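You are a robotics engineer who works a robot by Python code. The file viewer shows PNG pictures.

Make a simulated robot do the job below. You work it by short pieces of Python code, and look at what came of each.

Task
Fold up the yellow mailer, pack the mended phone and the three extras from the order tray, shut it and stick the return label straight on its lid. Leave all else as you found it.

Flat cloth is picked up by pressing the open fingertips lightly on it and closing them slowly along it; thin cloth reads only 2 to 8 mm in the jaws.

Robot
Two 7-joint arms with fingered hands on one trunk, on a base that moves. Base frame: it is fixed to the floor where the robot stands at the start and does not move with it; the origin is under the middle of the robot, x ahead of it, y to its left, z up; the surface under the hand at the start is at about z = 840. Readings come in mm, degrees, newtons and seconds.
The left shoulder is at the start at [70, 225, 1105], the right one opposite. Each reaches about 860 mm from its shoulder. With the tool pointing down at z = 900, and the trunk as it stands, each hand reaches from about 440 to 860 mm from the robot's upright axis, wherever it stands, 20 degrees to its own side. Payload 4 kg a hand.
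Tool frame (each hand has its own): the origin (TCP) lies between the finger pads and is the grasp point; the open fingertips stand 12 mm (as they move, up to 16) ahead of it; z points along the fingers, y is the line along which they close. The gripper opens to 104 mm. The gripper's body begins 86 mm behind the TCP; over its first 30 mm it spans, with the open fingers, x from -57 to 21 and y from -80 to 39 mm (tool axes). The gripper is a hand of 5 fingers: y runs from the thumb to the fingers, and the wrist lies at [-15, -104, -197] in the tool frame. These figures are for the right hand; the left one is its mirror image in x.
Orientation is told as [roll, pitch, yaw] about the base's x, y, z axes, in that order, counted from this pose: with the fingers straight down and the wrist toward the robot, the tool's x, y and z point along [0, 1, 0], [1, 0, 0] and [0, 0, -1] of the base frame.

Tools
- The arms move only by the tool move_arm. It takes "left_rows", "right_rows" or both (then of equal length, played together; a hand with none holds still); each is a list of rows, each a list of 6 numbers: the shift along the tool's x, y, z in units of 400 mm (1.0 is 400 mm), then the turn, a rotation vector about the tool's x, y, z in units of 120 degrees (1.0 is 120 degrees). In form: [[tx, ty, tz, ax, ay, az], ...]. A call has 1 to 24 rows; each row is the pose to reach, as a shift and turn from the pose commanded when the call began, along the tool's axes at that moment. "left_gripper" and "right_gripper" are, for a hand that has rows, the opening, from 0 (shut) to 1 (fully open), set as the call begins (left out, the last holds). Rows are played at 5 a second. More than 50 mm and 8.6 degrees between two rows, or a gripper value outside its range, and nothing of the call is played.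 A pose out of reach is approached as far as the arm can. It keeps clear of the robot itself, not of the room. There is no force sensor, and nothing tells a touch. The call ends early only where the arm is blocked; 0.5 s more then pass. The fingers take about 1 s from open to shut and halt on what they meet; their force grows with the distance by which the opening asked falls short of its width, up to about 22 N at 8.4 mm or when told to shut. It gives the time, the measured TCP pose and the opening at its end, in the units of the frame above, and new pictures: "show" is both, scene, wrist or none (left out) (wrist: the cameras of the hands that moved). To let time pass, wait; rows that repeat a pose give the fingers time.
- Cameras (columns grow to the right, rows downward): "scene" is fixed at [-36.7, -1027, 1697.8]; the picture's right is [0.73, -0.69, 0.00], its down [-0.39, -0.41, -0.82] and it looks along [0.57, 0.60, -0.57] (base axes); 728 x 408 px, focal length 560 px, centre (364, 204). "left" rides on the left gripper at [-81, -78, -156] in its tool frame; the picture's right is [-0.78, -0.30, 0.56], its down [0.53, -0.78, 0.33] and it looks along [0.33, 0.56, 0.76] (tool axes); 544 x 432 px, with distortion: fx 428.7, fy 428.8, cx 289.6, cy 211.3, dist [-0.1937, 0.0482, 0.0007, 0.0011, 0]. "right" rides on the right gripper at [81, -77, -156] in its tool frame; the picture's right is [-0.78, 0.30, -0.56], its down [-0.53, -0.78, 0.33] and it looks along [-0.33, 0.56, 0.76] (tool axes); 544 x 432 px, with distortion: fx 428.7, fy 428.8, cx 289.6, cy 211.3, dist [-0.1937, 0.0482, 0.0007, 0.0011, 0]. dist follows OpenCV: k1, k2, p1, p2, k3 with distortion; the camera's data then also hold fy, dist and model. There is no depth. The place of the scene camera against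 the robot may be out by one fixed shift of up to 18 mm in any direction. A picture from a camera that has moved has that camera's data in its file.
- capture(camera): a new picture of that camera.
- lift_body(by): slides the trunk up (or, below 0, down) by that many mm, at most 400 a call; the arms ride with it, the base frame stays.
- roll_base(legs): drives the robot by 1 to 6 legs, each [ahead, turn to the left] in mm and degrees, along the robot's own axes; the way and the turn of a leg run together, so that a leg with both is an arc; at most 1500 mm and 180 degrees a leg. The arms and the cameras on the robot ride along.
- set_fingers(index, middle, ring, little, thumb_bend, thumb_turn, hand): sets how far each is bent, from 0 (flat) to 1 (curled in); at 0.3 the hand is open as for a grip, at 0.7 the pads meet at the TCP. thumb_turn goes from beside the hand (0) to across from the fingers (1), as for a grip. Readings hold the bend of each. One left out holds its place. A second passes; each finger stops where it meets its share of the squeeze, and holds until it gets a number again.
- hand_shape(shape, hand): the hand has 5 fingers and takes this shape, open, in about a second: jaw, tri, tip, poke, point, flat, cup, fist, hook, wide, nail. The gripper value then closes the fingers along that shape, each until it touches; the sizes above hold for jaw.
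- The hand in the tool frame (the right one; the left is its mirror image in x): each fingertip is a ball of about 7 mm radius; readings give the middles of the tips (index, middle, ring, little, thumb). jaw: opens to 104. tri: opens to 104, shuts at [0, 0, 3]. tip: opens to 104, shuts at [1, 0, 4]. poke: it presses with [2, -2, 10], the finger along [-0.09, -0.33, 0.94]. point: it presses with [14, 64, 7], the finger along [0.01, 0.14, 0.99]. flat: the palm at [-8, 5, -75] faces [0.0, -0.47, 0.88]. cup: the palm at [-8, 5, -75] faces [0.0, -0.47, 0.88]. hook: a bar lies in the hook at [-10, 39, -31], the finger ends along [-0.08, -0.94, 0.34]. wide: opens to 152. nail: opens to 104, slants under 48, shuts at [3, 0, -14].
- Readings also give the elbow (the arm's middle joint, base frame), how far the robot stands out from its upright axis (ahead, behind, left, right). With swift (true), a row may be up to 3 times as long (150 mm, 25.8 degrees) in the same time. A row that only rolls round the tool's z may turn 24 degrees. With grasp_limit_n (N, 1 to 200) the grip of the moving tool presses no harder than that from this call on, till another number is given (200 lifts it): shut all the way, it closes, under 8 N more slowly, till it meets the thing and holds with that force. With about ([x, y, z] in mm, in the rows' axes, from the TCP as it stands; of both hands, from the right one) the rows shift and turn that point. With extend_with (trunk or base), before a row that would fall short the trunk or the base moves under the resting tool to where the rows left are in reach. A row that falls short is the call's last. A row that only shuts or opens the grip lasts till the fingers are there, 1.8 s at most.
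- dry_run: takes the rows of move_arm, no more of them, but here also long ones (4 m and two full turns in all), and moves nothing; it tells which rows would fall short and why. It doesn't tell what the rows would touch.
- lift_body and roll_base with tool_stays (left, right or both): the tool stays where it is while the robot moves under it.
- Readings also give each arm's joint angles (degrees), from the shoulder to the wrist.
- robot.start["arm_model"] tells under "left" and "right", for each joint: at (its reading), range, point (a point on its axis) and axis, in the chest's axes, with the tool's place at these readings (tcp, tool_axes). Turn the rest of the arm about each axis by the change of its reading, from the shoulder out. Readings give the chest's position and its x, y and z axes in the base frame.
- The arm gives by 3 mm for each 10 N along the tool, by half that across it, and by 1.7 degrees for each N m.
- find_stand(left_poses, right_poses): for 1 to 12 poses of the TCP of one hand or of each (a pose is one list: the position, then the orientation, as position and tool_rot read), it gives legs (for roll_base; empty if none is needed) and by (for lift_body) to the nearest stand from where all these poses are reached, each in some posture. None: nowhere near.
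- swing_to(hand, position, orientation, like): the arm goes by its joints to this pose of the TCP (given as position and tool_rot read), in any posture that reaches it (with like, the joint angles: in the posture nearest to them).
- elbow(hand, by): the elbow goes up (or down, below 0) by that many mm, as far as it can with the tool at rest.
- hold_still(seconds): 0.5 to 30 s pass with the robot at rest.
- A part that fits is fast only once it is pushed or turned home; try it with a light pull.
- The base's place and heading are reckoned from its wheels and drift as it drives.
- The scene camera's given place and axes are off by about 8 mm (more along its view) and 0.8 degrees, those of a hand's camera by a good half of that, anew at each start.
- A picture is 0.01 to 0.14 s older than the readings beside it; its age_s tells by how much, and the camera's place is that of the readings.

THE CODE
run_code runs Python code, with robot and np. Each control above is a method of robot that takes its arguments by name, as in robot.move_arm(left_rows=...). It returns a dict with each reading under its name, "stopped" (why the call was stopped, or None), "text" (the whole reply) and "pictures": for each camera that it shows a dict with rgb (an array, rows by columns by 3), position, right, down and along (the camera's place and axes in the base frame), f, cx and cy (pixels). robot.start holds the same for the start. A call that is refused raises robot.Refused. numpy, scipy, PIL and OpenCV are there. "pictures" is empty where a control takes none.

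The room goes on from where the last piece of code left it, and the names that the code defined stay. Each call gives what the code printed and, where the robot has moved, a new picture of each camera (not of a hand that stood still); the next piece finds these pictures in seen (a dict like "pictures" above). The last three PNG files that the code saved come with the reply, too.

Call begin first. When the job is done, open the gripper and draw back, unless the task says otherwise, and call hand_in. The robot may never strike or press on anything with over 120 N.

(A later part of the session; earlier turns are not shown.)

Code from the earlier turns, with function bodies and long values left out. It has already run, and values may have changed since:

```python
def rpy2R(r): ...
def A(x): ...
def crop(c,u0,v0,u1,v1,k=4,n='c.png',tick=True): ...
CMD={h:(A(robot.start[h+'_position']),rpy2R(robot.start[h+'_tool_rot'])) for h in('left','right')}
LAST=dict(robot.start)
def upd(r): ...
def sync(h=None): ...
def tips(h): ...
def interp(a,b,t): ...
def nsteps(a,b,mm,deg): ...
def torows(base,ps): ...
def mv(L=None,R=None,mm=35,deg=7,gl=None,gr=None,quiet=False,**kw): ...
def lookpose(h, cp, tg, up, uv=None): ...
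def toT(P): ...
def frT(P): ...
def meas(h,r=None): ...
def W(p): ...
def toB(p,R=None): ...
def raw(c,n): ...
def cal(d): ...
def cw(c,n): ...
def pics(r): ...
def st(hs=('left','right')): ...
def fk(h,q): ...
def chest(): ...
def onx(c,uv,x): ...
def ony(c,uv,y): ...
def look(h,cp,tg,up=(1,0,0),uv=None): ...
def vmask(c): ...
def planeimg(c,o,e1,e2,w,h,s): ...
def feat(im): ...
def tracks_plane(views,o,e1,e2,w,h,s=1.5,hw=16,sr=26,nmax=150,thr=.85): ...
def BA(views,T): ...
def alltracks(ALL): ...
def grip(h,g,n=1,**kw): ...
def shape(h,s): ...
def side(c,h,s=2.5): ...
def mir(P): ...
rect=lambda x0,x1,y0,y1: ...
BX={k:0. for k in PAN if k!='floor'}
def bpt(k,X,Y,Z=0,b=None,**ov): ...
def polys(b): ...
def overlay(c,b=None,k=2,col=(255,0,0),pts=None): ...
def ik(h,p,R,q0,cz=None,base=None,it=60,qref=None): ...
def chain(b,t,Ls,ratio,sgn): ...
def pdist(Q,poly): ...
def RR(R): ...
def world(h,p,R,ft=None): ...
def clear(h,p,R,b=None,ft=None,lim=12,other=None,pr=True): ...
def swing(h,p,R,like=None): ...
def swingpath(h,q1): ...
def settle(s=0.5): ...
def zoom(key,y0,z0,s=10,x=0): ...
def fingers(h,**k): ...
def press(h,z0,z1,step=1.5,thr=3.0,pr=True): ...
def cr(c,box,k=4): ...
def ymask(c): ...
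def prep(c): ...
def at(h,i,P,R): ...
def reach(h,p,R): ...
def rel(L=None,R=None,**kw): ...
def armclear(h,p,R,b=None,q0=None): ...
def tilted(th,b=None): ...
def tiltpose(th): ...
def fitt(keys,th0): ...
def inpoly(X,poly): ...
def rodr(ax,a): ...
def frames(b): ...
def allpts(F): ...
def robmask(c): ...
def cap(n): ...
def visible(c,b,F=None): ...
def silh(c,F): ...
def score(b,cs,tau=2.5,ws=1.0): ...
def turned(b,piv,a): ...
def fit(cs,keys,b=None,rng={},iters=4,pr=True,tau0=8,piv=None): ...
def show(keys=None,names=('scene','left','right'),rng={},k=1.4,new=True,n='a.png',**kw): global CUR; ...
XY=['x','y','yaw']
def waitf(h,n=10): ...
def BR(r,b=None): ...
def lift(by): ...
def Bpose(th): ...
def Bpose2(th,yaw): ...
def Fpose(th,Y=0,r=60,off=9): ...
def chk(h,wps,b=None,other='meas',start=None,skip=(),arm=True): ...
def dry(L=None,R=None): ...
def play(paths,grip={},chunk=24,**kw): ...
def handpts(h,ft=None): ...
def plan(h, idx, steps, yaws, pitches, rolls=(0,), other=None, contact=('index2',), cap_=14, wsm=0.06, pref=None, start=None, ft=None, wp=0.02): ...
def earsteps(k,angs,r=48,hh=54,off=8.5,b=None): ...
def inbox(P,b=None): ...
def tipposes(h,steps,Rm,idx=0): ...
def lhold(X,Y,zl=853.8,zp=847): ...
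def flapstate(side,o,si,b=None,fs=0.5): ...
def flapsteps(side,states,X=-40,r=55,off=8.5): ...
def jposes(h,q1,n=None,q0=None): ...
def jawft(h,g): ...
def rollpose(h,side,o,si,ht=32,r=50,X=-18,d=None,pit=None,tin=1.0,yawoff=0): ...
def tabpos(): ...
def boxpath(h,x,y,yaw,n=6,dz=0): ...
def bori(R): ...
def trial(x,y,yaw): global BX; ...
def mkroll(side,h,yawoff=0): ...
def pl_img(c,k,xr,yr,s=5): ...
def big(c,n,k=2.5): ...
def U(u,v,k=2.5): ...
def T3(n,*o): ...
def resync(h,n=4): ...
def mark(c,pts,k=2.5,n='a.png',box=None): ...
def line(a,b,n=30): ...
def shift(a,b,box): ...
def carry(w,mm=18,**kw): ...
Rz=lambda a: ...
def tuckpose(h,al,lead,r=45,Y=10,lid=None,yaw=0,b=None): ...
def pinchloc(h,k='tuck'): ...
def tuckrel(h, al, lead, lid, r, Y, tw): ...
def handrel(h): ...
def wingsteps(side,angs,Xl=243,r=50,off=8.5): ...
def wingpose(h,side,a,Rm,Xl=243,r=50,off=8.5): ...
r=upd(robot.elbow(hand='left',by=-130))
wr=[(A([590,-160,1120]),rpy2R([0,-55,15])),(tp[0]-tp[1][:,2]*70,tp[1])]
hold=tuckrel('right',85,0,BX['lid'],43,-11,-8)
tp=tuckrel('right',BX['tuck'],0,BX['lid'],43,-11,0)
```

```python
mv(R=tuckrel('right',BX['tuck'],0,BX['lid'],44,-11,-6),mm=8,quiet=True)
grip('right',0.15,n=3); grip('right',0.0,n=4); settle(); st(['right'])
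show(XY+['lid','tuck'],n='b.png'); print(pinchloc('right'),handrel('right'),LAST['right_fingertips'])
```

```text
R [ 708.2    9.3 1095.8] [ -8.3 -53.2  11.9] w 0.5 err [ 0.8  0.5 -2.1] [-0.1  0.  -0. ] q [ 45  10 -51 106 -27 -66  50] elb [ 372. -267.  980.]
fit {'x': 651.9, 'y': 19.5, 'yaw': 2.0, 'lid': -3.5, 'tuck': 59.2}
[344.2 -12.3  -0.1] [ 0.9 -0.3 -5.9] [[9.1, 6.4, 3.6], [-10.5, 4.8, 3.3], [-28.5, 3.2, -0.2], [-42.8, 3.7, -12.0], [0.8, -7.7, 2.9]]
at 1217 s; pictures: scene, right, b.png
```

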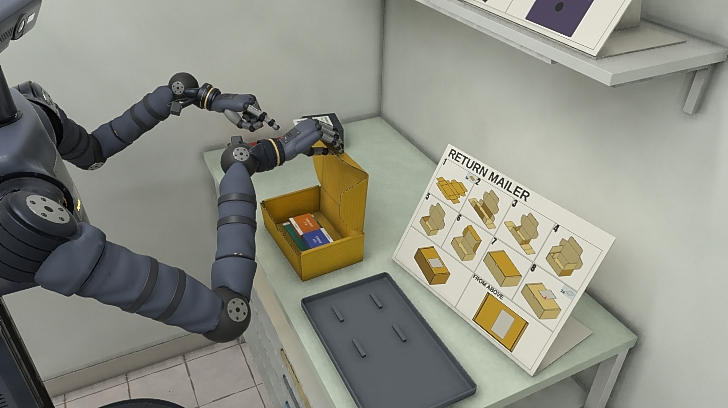

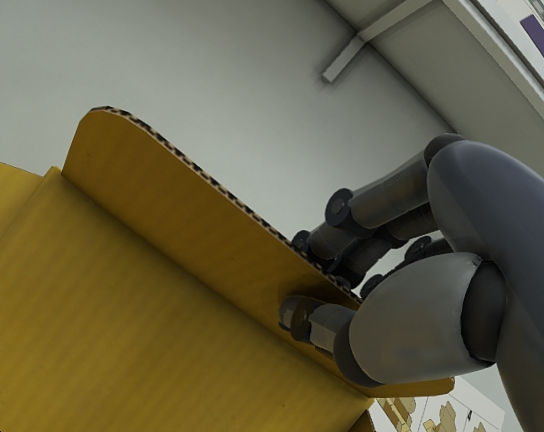

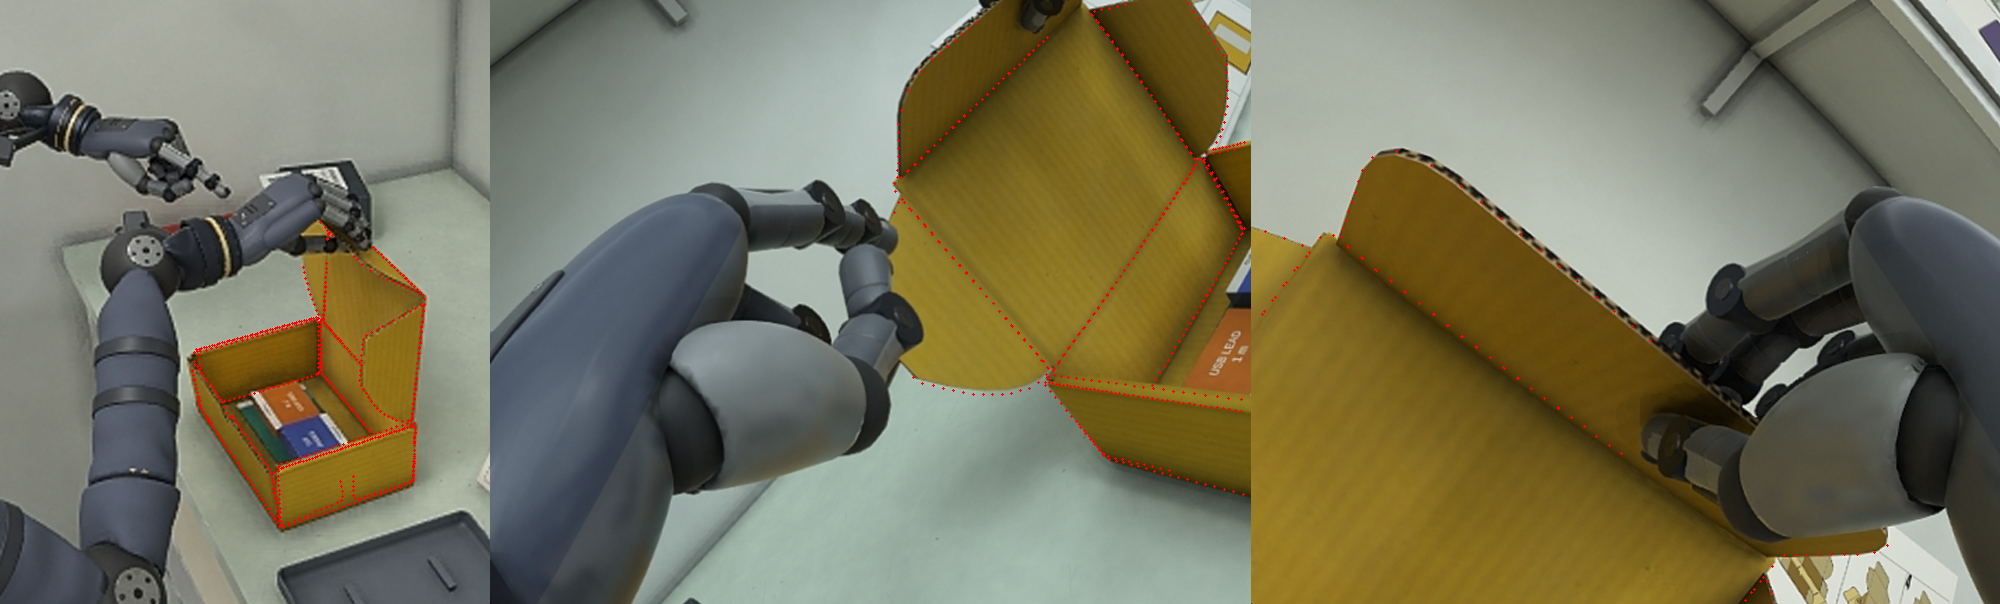

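```python
lid=BX['lid']
w=[tuckrel('right',a,0,lid,43,-12,-7) for a in (66,73,79,85)]
mv(R=w,mm=6,deg=4); settle(); st(['right'])
z=CMD['right'][0][2]; press('right',z-1.5,z-7.5,1.5,3.3)
show(XY+['lid','tuck','wL'],n='b.png'); print(pinchloc('right'),handrel('right'))
```

```text
R [ 697.5    9.2 1078.3] [-35.2 -78.   37.8] w 0.5 err [-0.5 -0.1  0.1] [0.  0.1 0. ] q [ 36  14 -58  98 -74 -52  84] elb [ 329. -284.  947.]
R [ 697.5    9.2 1078.3] [-35.1 -77.9  37.9] w 0.5 err [-0.5 -0.1  0.1] [-0.   0.2  0.2] q [ 36  14 -58  98 -74 -52  84] elb [ 329. -284.  947.]
1076.7:-0.1 1075.2:0.8 1073.7:0.4 1072.2:1.4 1070.7:1.2 
R [ 697.8    9.4 1071.9] [-36.  -78.1  38.4] w 0.0 err [-0.1  0.1  1.2] [-0.1 -0.1 -0.1] q [ 36  14 -58  97 -76 -52  85] elb [ 327. -284.  944.]
fit {'x': 653.6, 'y': 21.2, 'yaw': 1.6, 'lid': -2.9, 'tuck': 89.8, 'wL': 1.9}
[345.7 -13.3   2.4] [ 5.2  0.6 -7.1]
at 1225 s; pictures: scene, right, b.png
```

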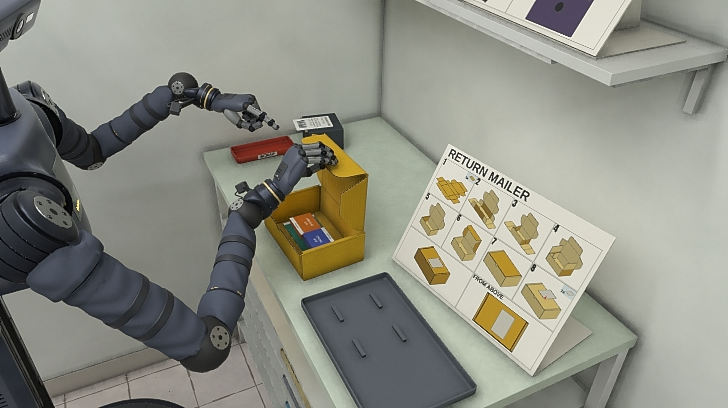

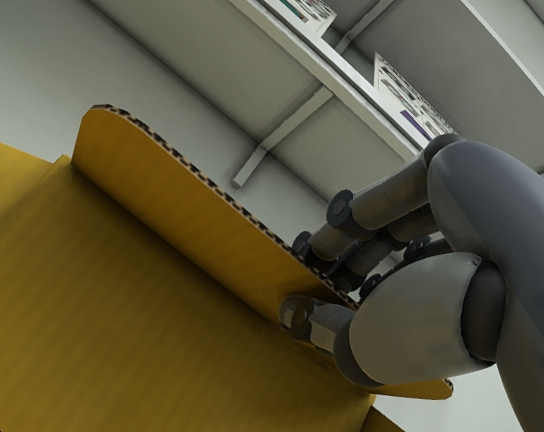

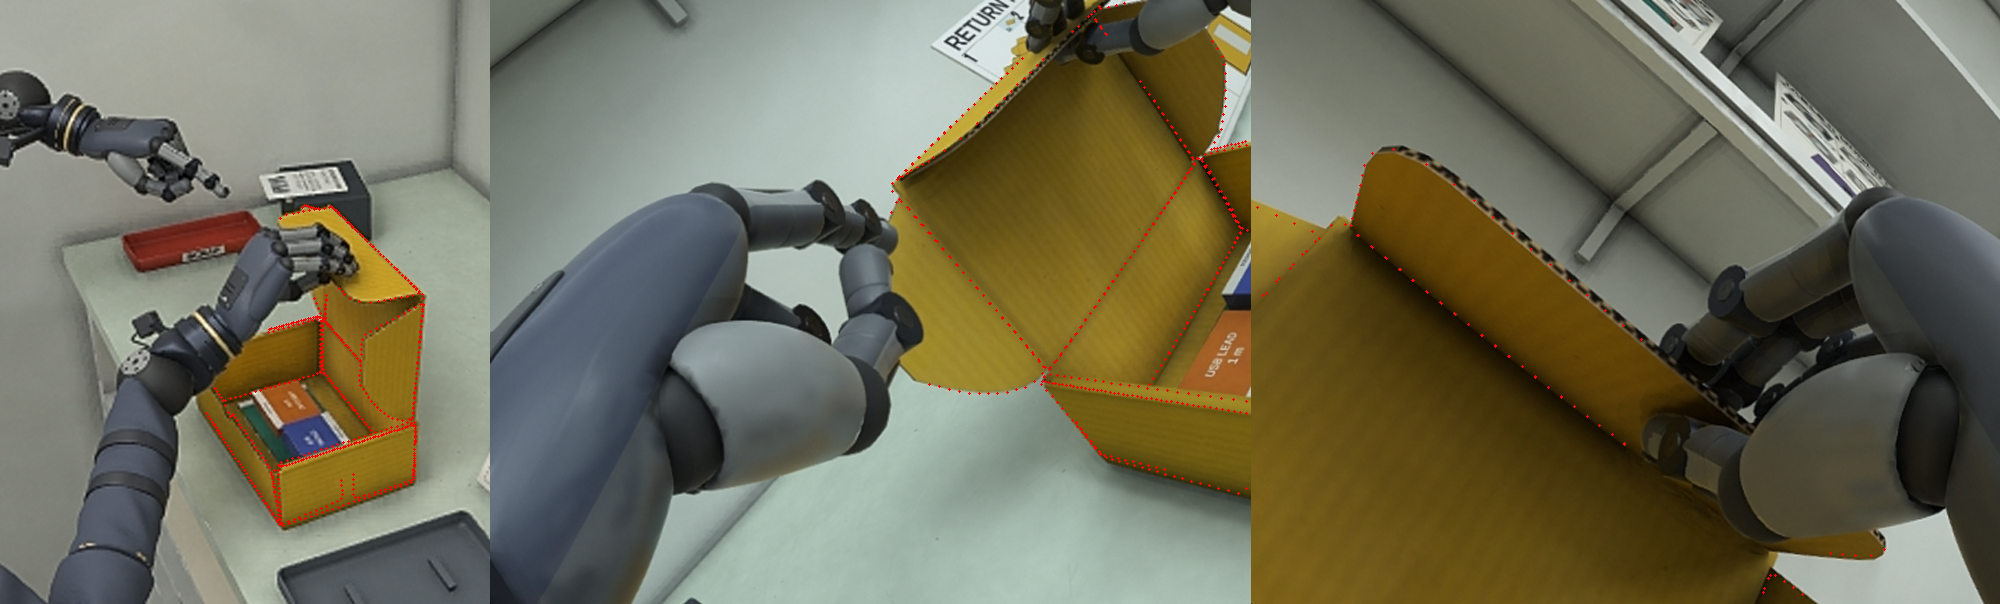

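```python
WA=[-14,0,20,40,60,80,100,112,126]
PWL=plan('left',0,wingsteps('L',WA),yaws=range(-60,-29,5),pitches=range(-50,-9,5),rolls=(-30,-20),other=CMD['right'])
w0=PWL[0]
ap=[(w0[0]+A([-70,45,20]),w0[1]),(w0[0]+A([-5,35,5]),w0[1]),w0]
chk('left',ap); dry(L=ap+PWL[1:])
```

```text
0 (-20, -30, -55) [734 229 972] wL/thumb2:8 |q [ 56  28 -21  43 101 -81 -61] e 0 [ 386  373 1056]
1 (-30, -10, -50) [712 236 990] wL/index2:2 |q [ 64  29 -30  43  94 -89 -39] e 0 [ 402  376 1092]
2 (-30, -10, -45) [689 233 992] wL/index2:0 |q [ 56  34 -28  60  94 -84 -28] e 0 [ 369  405 1062]
3 (-30, -20, -45) [676 223 982] wL/index2:0 |q [ 46  36 -22  68 100 -77 -33] e 0 [ 338  413 1029]
4 (-30, -30, -45) [667 207 974] wL/index2:0 |q [ 38  35 -16  72 104 -72 -41] e 0 [ 315  409 1000]
5 (-30, -35, -40) [658 187 970] wL/index2:0 |q [ 30  34 -13  82 104 -63 -40] e 0 [285 407 975]
6 (-30, -40, -40) [658 167 966] wL/index2:0 |q [ 28  31 -12  82 105 -60 -45] e 0 [280 391 960]
7 (-30, -45, -40) [663 154 963] wL/index2:0 |q [ 27  27 -10  81 107 -59 -51] e 0 [279 374 949]
8 (-30, -50, -40) [671 140 959] wL/index2:0 |q [ 26  23  -9  78 110 -60 -58] e 0 [282 354 940]
chk l wL/thumb2:8@[734 229 972] ikerr 0 elbv 455 q [ 56  27 -18  43  98 -82 -61]
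dry: every row is in reach
at 1225 s; pictures: scene
```

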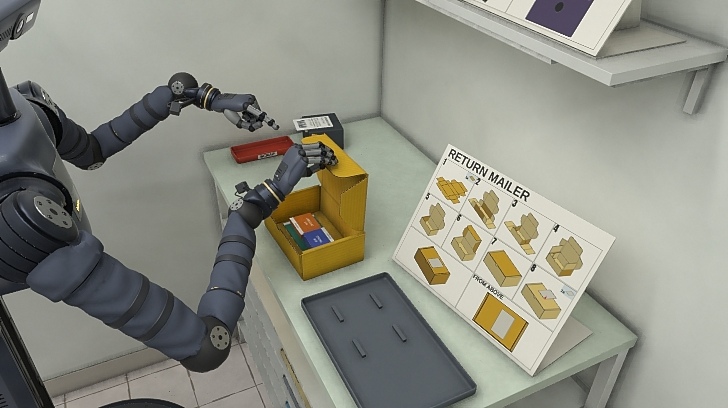

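```python
mv(L=ap,mm=25); settle()
show(XY+['lid','wL'],n='b.png')
mv(L=PWL[1:5],mm=8,deg=4); settle(); st()
show(XY+['lid','wL'],rng={'wL':(20,90)})
```

```text
L [733.6 229.8 970.7] [-19.8 -30.2 -53.1] w 0.0 err [-0.7  0.8 -0.9] [-0.1 -0.3  0.5] q [ 56  26 -16  44  97 -82 -61] elb [ 387.  367. 1052.]
fit {'x': 651.9, 'y': 19.4, 'yaw': 2.7, 'lid': -3.1, 'wL': 0.4}
L [667.4 210.  972.7] [-30.1 -30.2 -42.8] w 0.0 err [ 0.2  2.6 -1.1] [-0.2 -0.1  0.6] q [ 37  32 -11  72 100 -75 -40] elb [314. 396. 992.]
L [667.3 209.8 972.3] [-30.  -30.2 -42.9] w 96.2 err [ 0.1  2.3 -1.5] [-0.1 -0.1  0.6] q [ 37  32 -11  72 100 -75 -40] elb [314. 396. 992.]
R [ 697.1    9.4 1071.9] [-35.9 -78.   38.6] w 0.0 err [-0.9  0.1  1.2] [-0.1  0.   0.2] q [ 35  14 -58  97 -76 -52  86] elb [ 330. -286.  945.]
fit {'x': 642.6, 'y': 10.1, 'yaw': 9.2, 'lid': -7.2, 'wL': 35.5}
at 1233 s; pictures: scene, left, b.png, a.png
```

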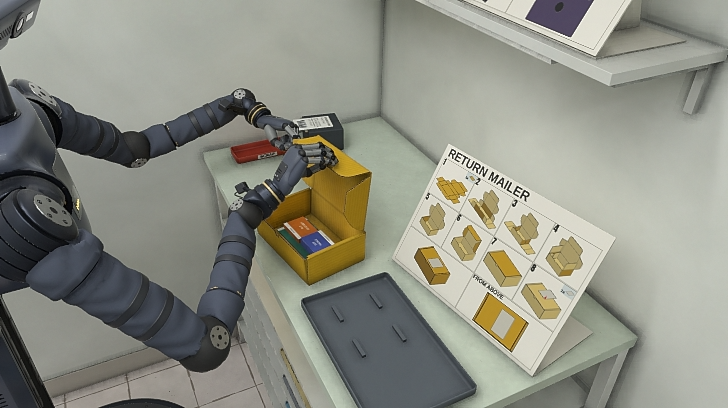

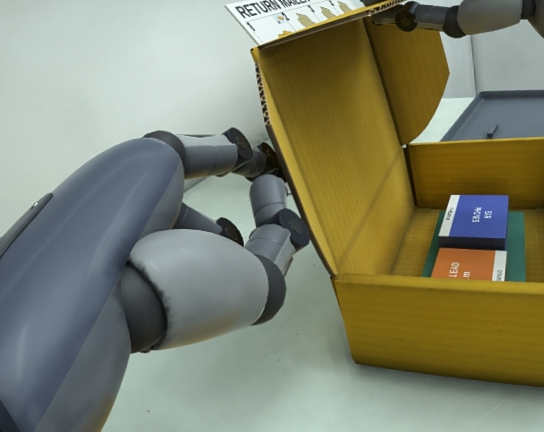

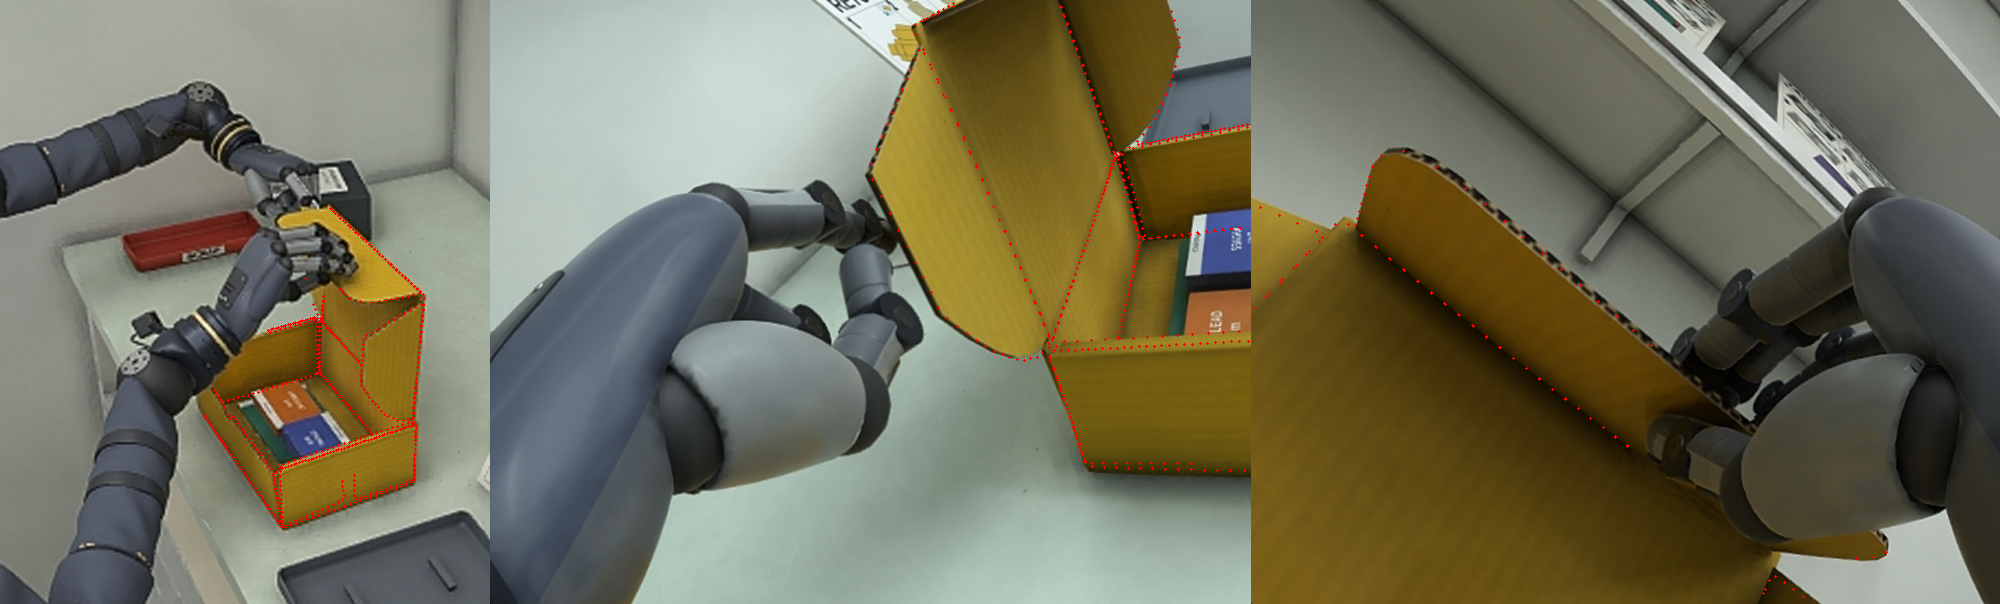

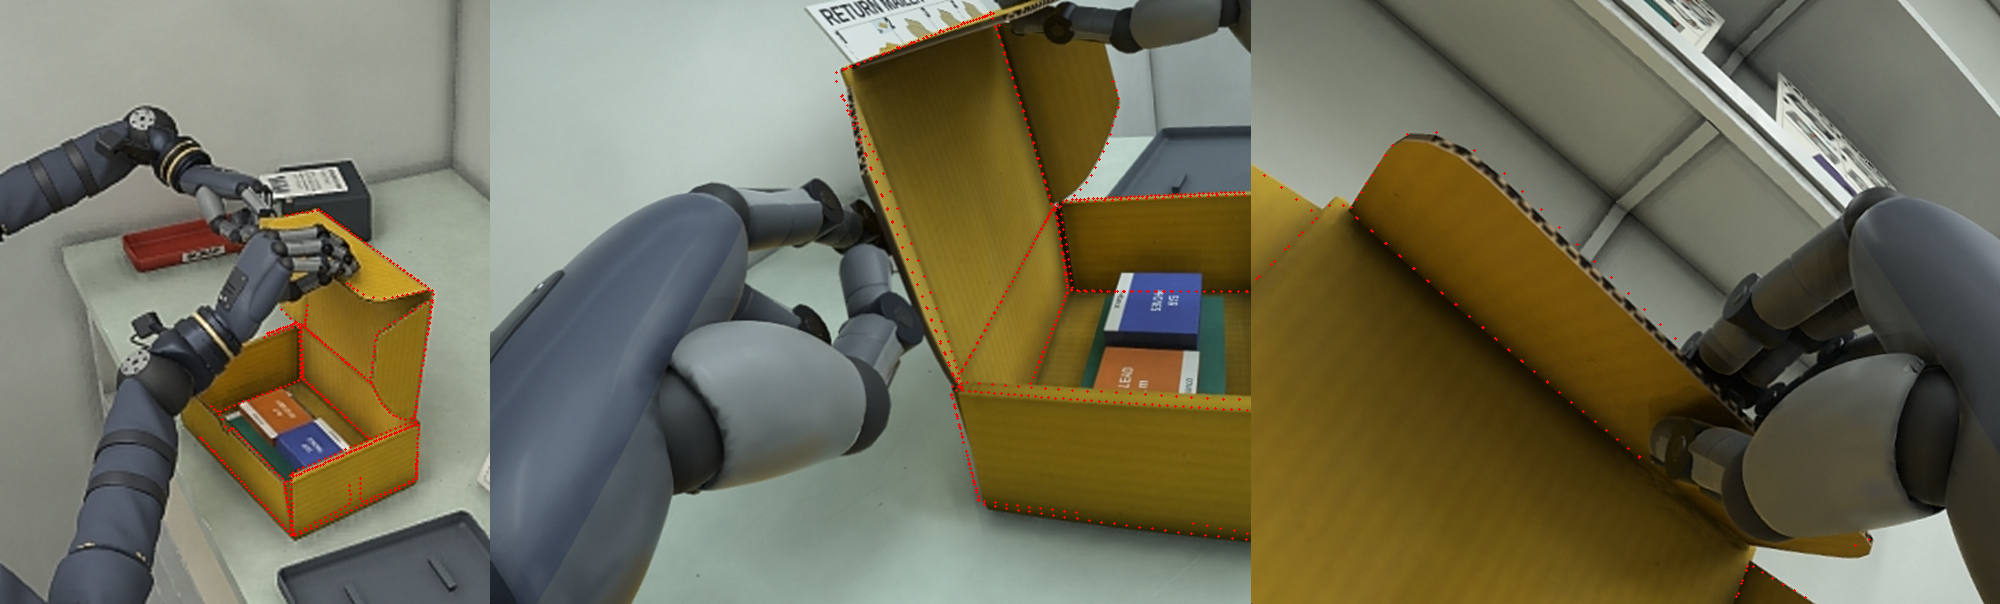

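```python
print(pinchloc('right'),handrel('right'))
Rl=CMD['left'][1]
def wstep(a,Rm,side='L',h='left',Xl=243,r=50):
    w=wingpose(h,side,a,Rm,Xl=Xl,r=r); clear(h,*w,b=dict(BX,**{'w'+side:a}),other=CMD['right' if h=='left' else 'left'],lim=12)
    mv(**{h[0].upper():w},mm=6,deg=4,quiet=True); settle()
    show(XY+['lid','tuck','w'+side],rng={'w'+side:(a-30,a+15)})
wstep(50,Rl)
wstep(65,Rl)
st()
```

```text
[346.9 -10.1   4.6] [ 1.5 -6.9 -6. ]
   l [648.7 207.6 977.1] wL/index2:0
fit {'x': 630.7, 'y': -0.8, 'yaw': 16.1, 'lid': -11.4, 'tuck': 95.7, 'wL': 27.5}
   l [619.  189.6 977. ] wL/index2:0
fit {'x': 625.0, 'y': -15.3, 'yaw': 24.3, 'lid': -14.3, 'tuck': 96.3, 'wL': 46.0}
L [619.9 192.2 977.9] [-30.2 -30.3 -42.5] w 96.1 err [0.8 2.6 0.9] [-0.3 -0.1  0.9] q [ 28  34  -8  88 100 -71 -33] elb [273. 409. 974.]
R [ 697.6    7.1 1071.8] [-35.9 -77.9  38.6] w 0.0 err [-0.4 -2.2  1.1] [-0.2  0.1  0.2] q [ 35  14 -58  97 -76 -52  86] elb [ 329. -287.  949.]
at 1237 s; pictures: scene, left, a.png
```

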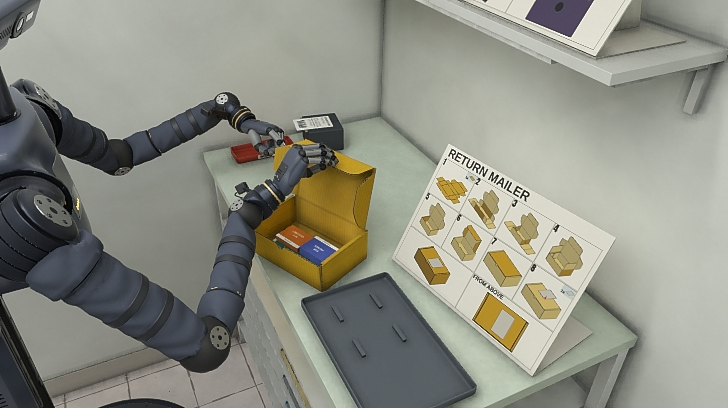

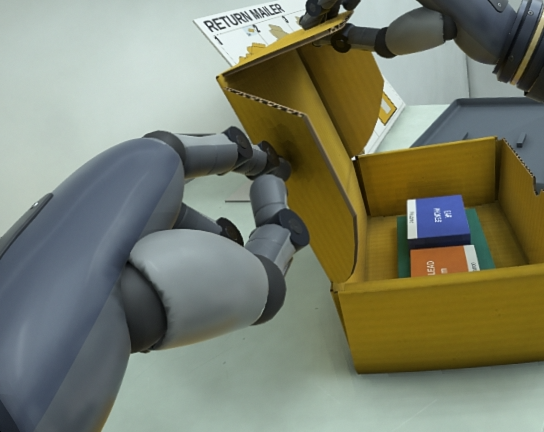

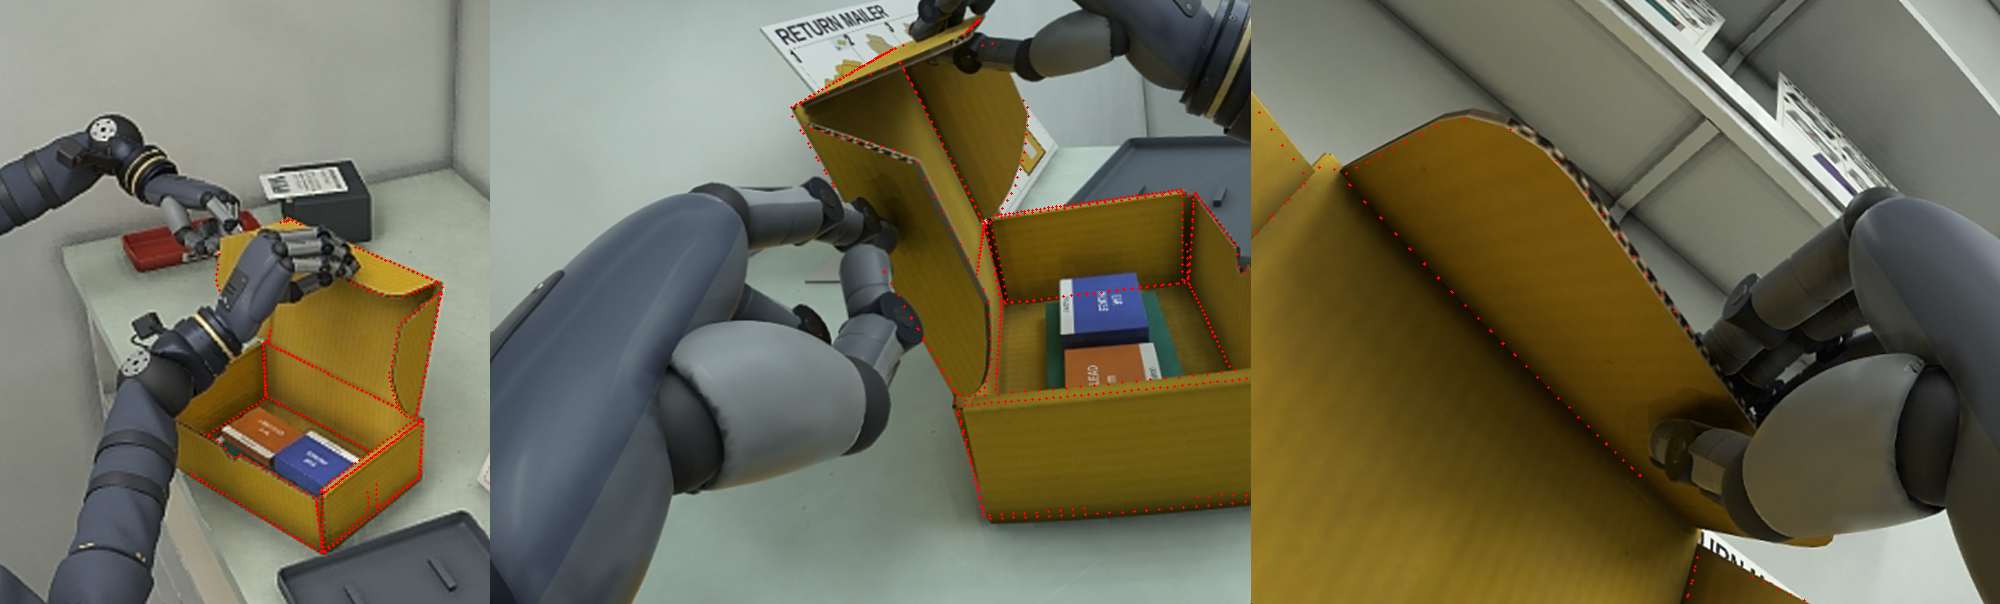

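```python
show(XY+['B','lid','tuck','wL','wR','pitch','roll'],rng={'wL':(35,75)},new=False)
for k,(X,Y) in dict(FL=(-77,116),FR=(-77,-116),BL=(77,116),BRr=(77,-116)).items(): print(k,bpt('floor',X,Y).round())
print(pinchloc('right'),handrel('right'))
p,R=meas('left'); tip=p+R@A(LAST['left_fingertips'][0]); Rk,t=frames(BX)['wL']; print('tip',tip.round(),'in wing',(Rk.T@(tip-t)).round(1))
```

```text
fit {'x': 623.8, 'y': -15.0, 'yaw': 24.6, 'B': 86.7, 'lid': -12.4, 'tuck': 96.7, 'wL': 46.2, 'wR': 87.9, 'pitch': -0.4, 'roll': 0.1}
FL [506.  58. 843.]
FR [ 602. -152.  842.]
BL [646. 123. 844.]
BRr [742. -88. 843.]
[344.6 -11.4   1. ] [  2.3 -22.1  -3.4]
tip [ 650.  149. 1016.] in wing [248.3 139.5 -12. ]
at 1237 s; pictures: a.png
```

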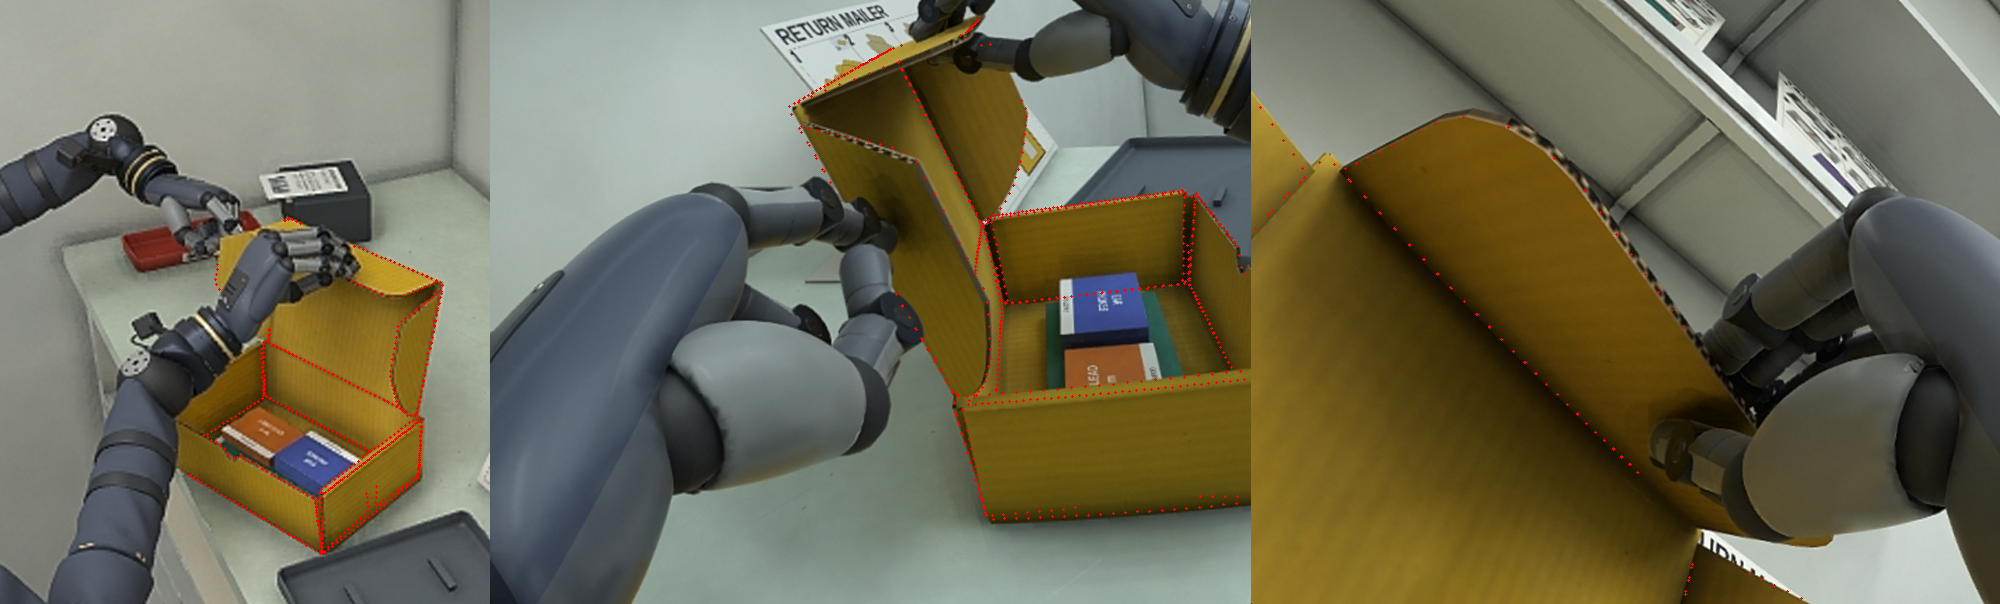

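```python
Rl=CMD['left'][1]
w=[wingpose('left','L',35,Rl,r=33,off=12),wingpose('left','L',15,Rl,r=38,off=12),wingpose('left','L',0,Rl,r=45,off=14),wingpose('left','L',0,Rl,r=58,off=14)]
for x,a in zip(w,(35,15,10,10)): clear('left',*x,b=dict(BX,wL=a),other=CMD['right'],lim=12)
dry(L=w)
mv(L=w[:2],mm=8); settle()
show(XY+['lid','tuck','wL'],rng={'wL':(0,40)})
```

```text
l [622.5 197.6 971.7] wL/index2:4
   l [629.5 207.3 968.9] wL/index2:4
   l [638.1 216.9 965.7] 
   l [632.7 228.8 965.7] 
dry: every row is in reach
L [628.2 207.2 970.2] [-29.9 -30.2 -43. ] w 0.0 err [-1.3 -0.1  1.3] [-0.1 -0.2  0.5] q [ 29  34  -8  83 101 -73 -37] elb [280. 410. 976.]
fit {'x': 624.2, 'y': -14.6, 'yaw': 24.4, 'lid': -12.9, 'tuck': 96.9, 'wL': 23.3}
at 1238 s; pictures: scene, left, a.png
```

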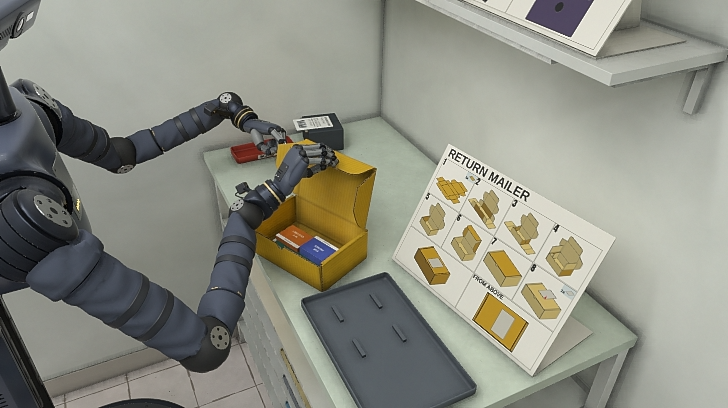

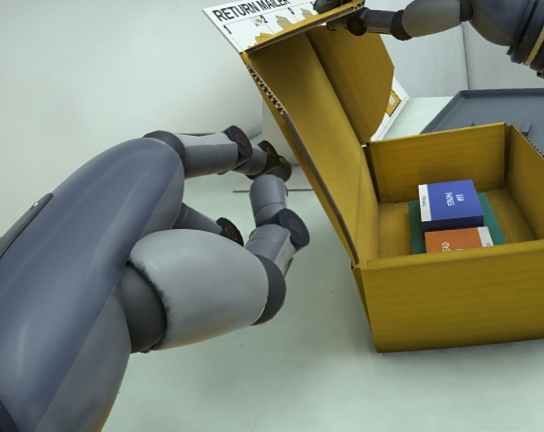

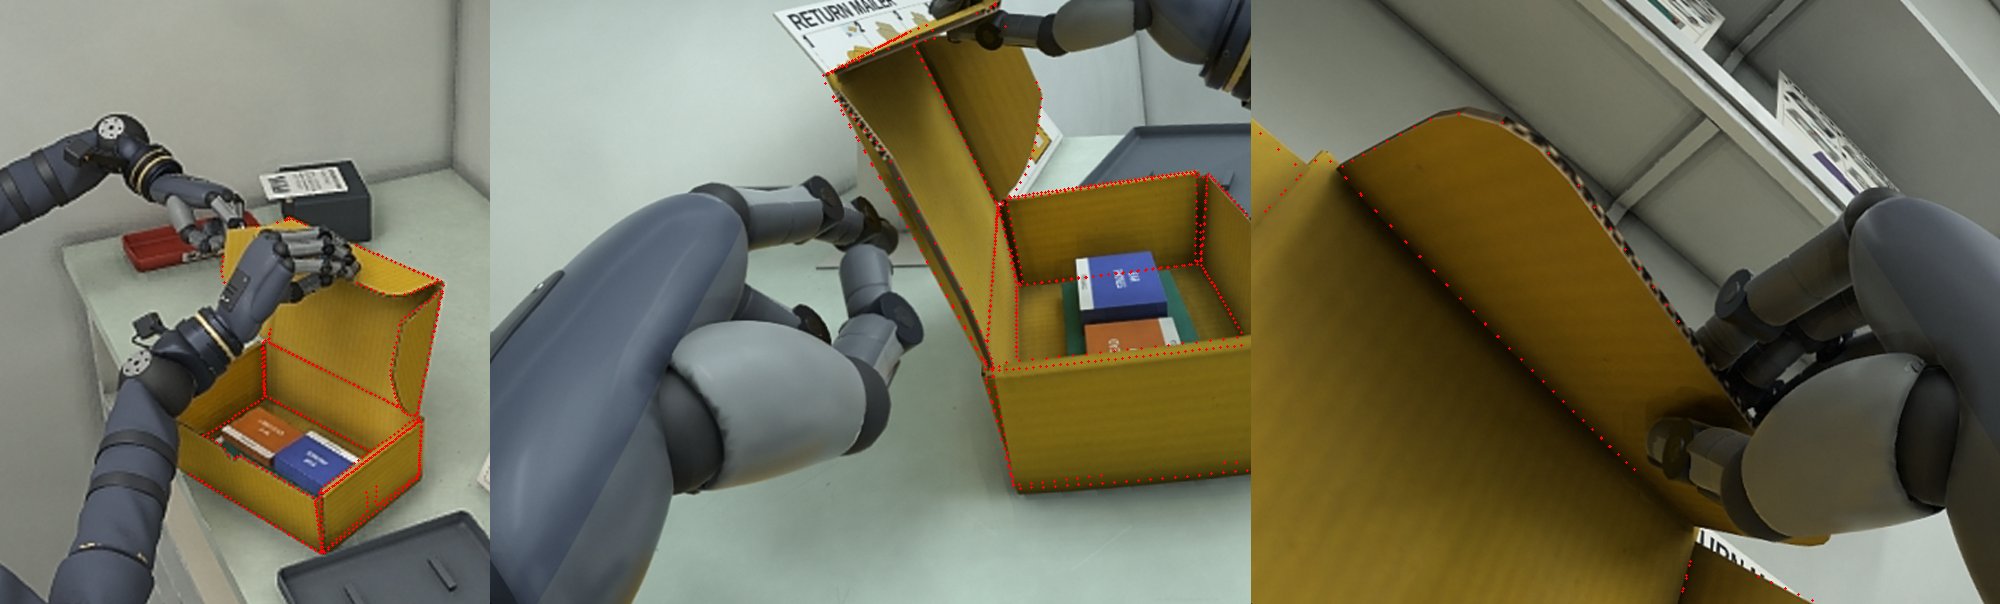

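```python
w=[wingpose('left','L',10,Rl,r=60,off=10)]+[wingpose('left','L',a,Rl,r=r,off=9) for a,r in((23,60),(35,58),(47,56),(59,54),(70,52))]
w2=[wingpose('left','L',a,Rl,r=r,off=9) for a,r in((80,51),(90,50))]
for x,a in zip(w+w2,(23,23,35,47,59,70,80,90)): clear('left',*x,b=dict(BX,wL=a),other=CMD['right'],lim=14)
mv(L=w,mm=6); settle()
show(XY+['lid','tuck','wL'],rng={'wL':(30,85)}); st()
```

```text
l [622.2 224.9 969.7] 
   l [610.2 217.2 973.7] wL/index2:1
   l [603.3 207.4 976.6] wL/index2:1
   l [598.8 196.7 979. ] wL/index2:1
   l [596.6 185.5 980.8] wL/index2:1
   l [596.8 175.4 981.9] wL/index2:1
   l [597.8 166.5 982.7] wL/index2:1
   l [600.3 158.  983. ] wL/index2:1
L [596.2 176.7 980.6] [-30.1 -30.1 -42.7] w 0.0 err [-0.6  1.3 -1.3] [-0.1 -0.   0.7] q [ 24  36  -9  95  99 -68 -30] elb [257. 417. 965.]
fit {'x': 625.8, 'y': -13.5, 'yaw': 24.6, 'lid': -12.0, 'tuck': 96.7, 'wL': 73.7}
L [596.2 176.7 980.8] [-30.1 -30.1 -42.9] w 0.0 err [-0.6  1.3 -1.1] [-0.1 -0.   0.5] q [ 24  36  -9  95  99 -68 -30] elb [257. 417. 965.]
R [ 698.9    9.3 1071. ] [-35.9 -77.8  38.6] w 0.5 err [0.9 0.  0.3] [-0.2  0.2  0.2] q [ 35  14 -58  97 -76 -52  85] elb [ 328. -287.  945.]
at 1243 s; pictures: scene, left, a.png
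```

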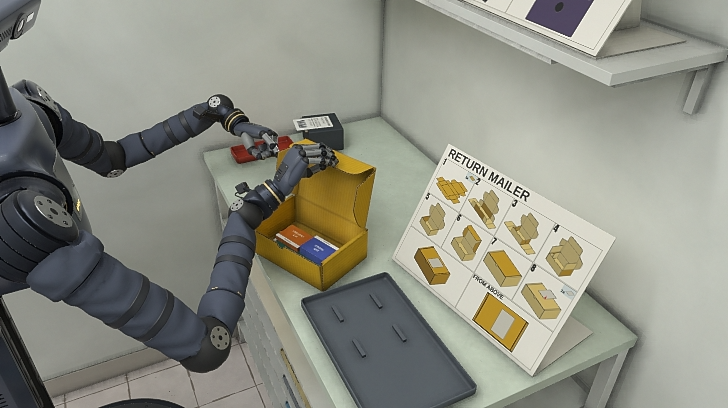

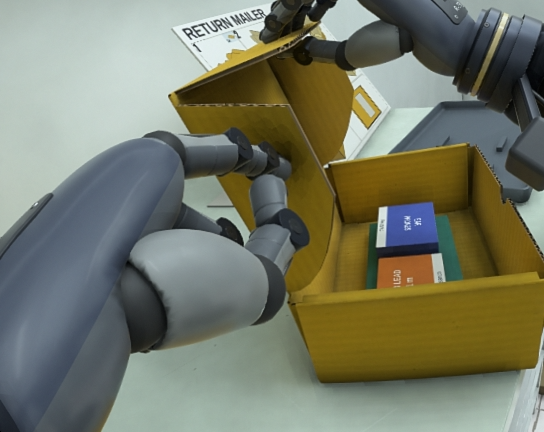

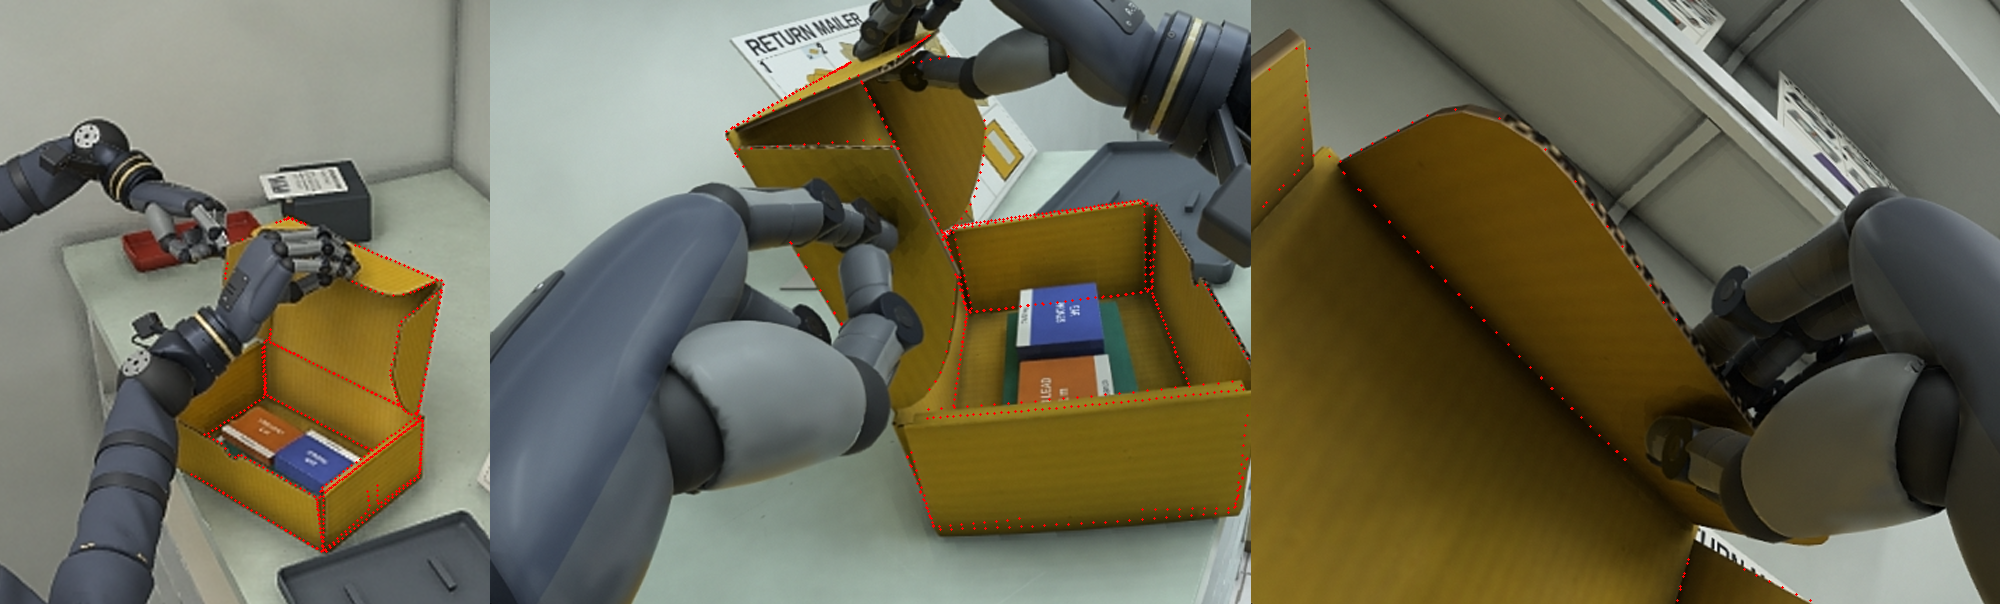

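```python
AS=(80,90,100,108,115)
w=[wingpose('left','L',a,Rl,r=52,off=9) for a in AS]
ok=True
for x,a in zip(w,AS):
    res=clear('left',*x,b=dict(BX,wL=a),other=CMD['right'],lim=25)
    if any(d<3 and m!='index2' for d,k,m in res): ok=False
if ok and dry(L=w):
    mv(L=w,mm=6); settle()
    show(XY+['lid','tuck','wL'],rng={'wL':(90,135)},n='b.png'); st()
    mv(L=[wingpose('left','L',a,Rl,r=52,off=9) for a in (100,85,70,60)],mm=8); settle(1)
    show(XY+['lid','tuck','wL'],rng={'wL':(60,110)})
```

```text
l [595.7 168.  981.7] wL/index2:1
   l [597.3 159.  982.3] wL/index2:0
   l [600.5 150.3 982.4] wL/index2:0
   l [604.  143.9 982.3] wL/index2:0 tuck/index0:24
   l [607.8 138.7 981.9] wL/index2:0 tuck/index0:20
dry: every row is in reach
L [608.2 137.5 983.6] [-30.1 -30.2 -42.9] w 96.0 err [ 0.4 -1.1  1.7] [-0.2 -0.1  0.5] q [ 27  33 -13  95  95 -66 -27] elb [272. 399. 963.]
fit {'x': 625.2, 'y': -13.6, 'yaw': 24.6, 'lid': -12.2, 'tuck': 96.7, 'wL': 116.6}
L [608.2 137.5 983.6] [-30.1 -30.2 -42.9] w 96.0 err [ 0.4 -1.2  1.7] [-0.2 -0.1  0.5] q [ 27  33 -13  95  95 -66 -27] elb [272. 399. 963.]
R [ 698.9    9.2 1071.1] [-35.9 -77.8  38.6] w 0.2 err [ 1.  -0.1  0.4] [-0.2  0.2  0.2] q [ 35  14 -58  97 -76 -52  85] elb [ 328. -287.  945.]
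L [595.3 185.3 981.4] [-30.1 -30.2 -43. ] w 96.0 err [-1.6  0.1  1.1] [-0.2 -0.1  0.4] q [ 24  36  -8  94 100 -69 -31] elb [255. 418. 968.]
fit {'x': 625.7, 'y': -13.8, 'yaw': 24.7, 'lid': -12.0, 'tuck': 96.6, 'wL': 77.8}
at 1248 s; pictures: scene, left, b.png, a.png
```

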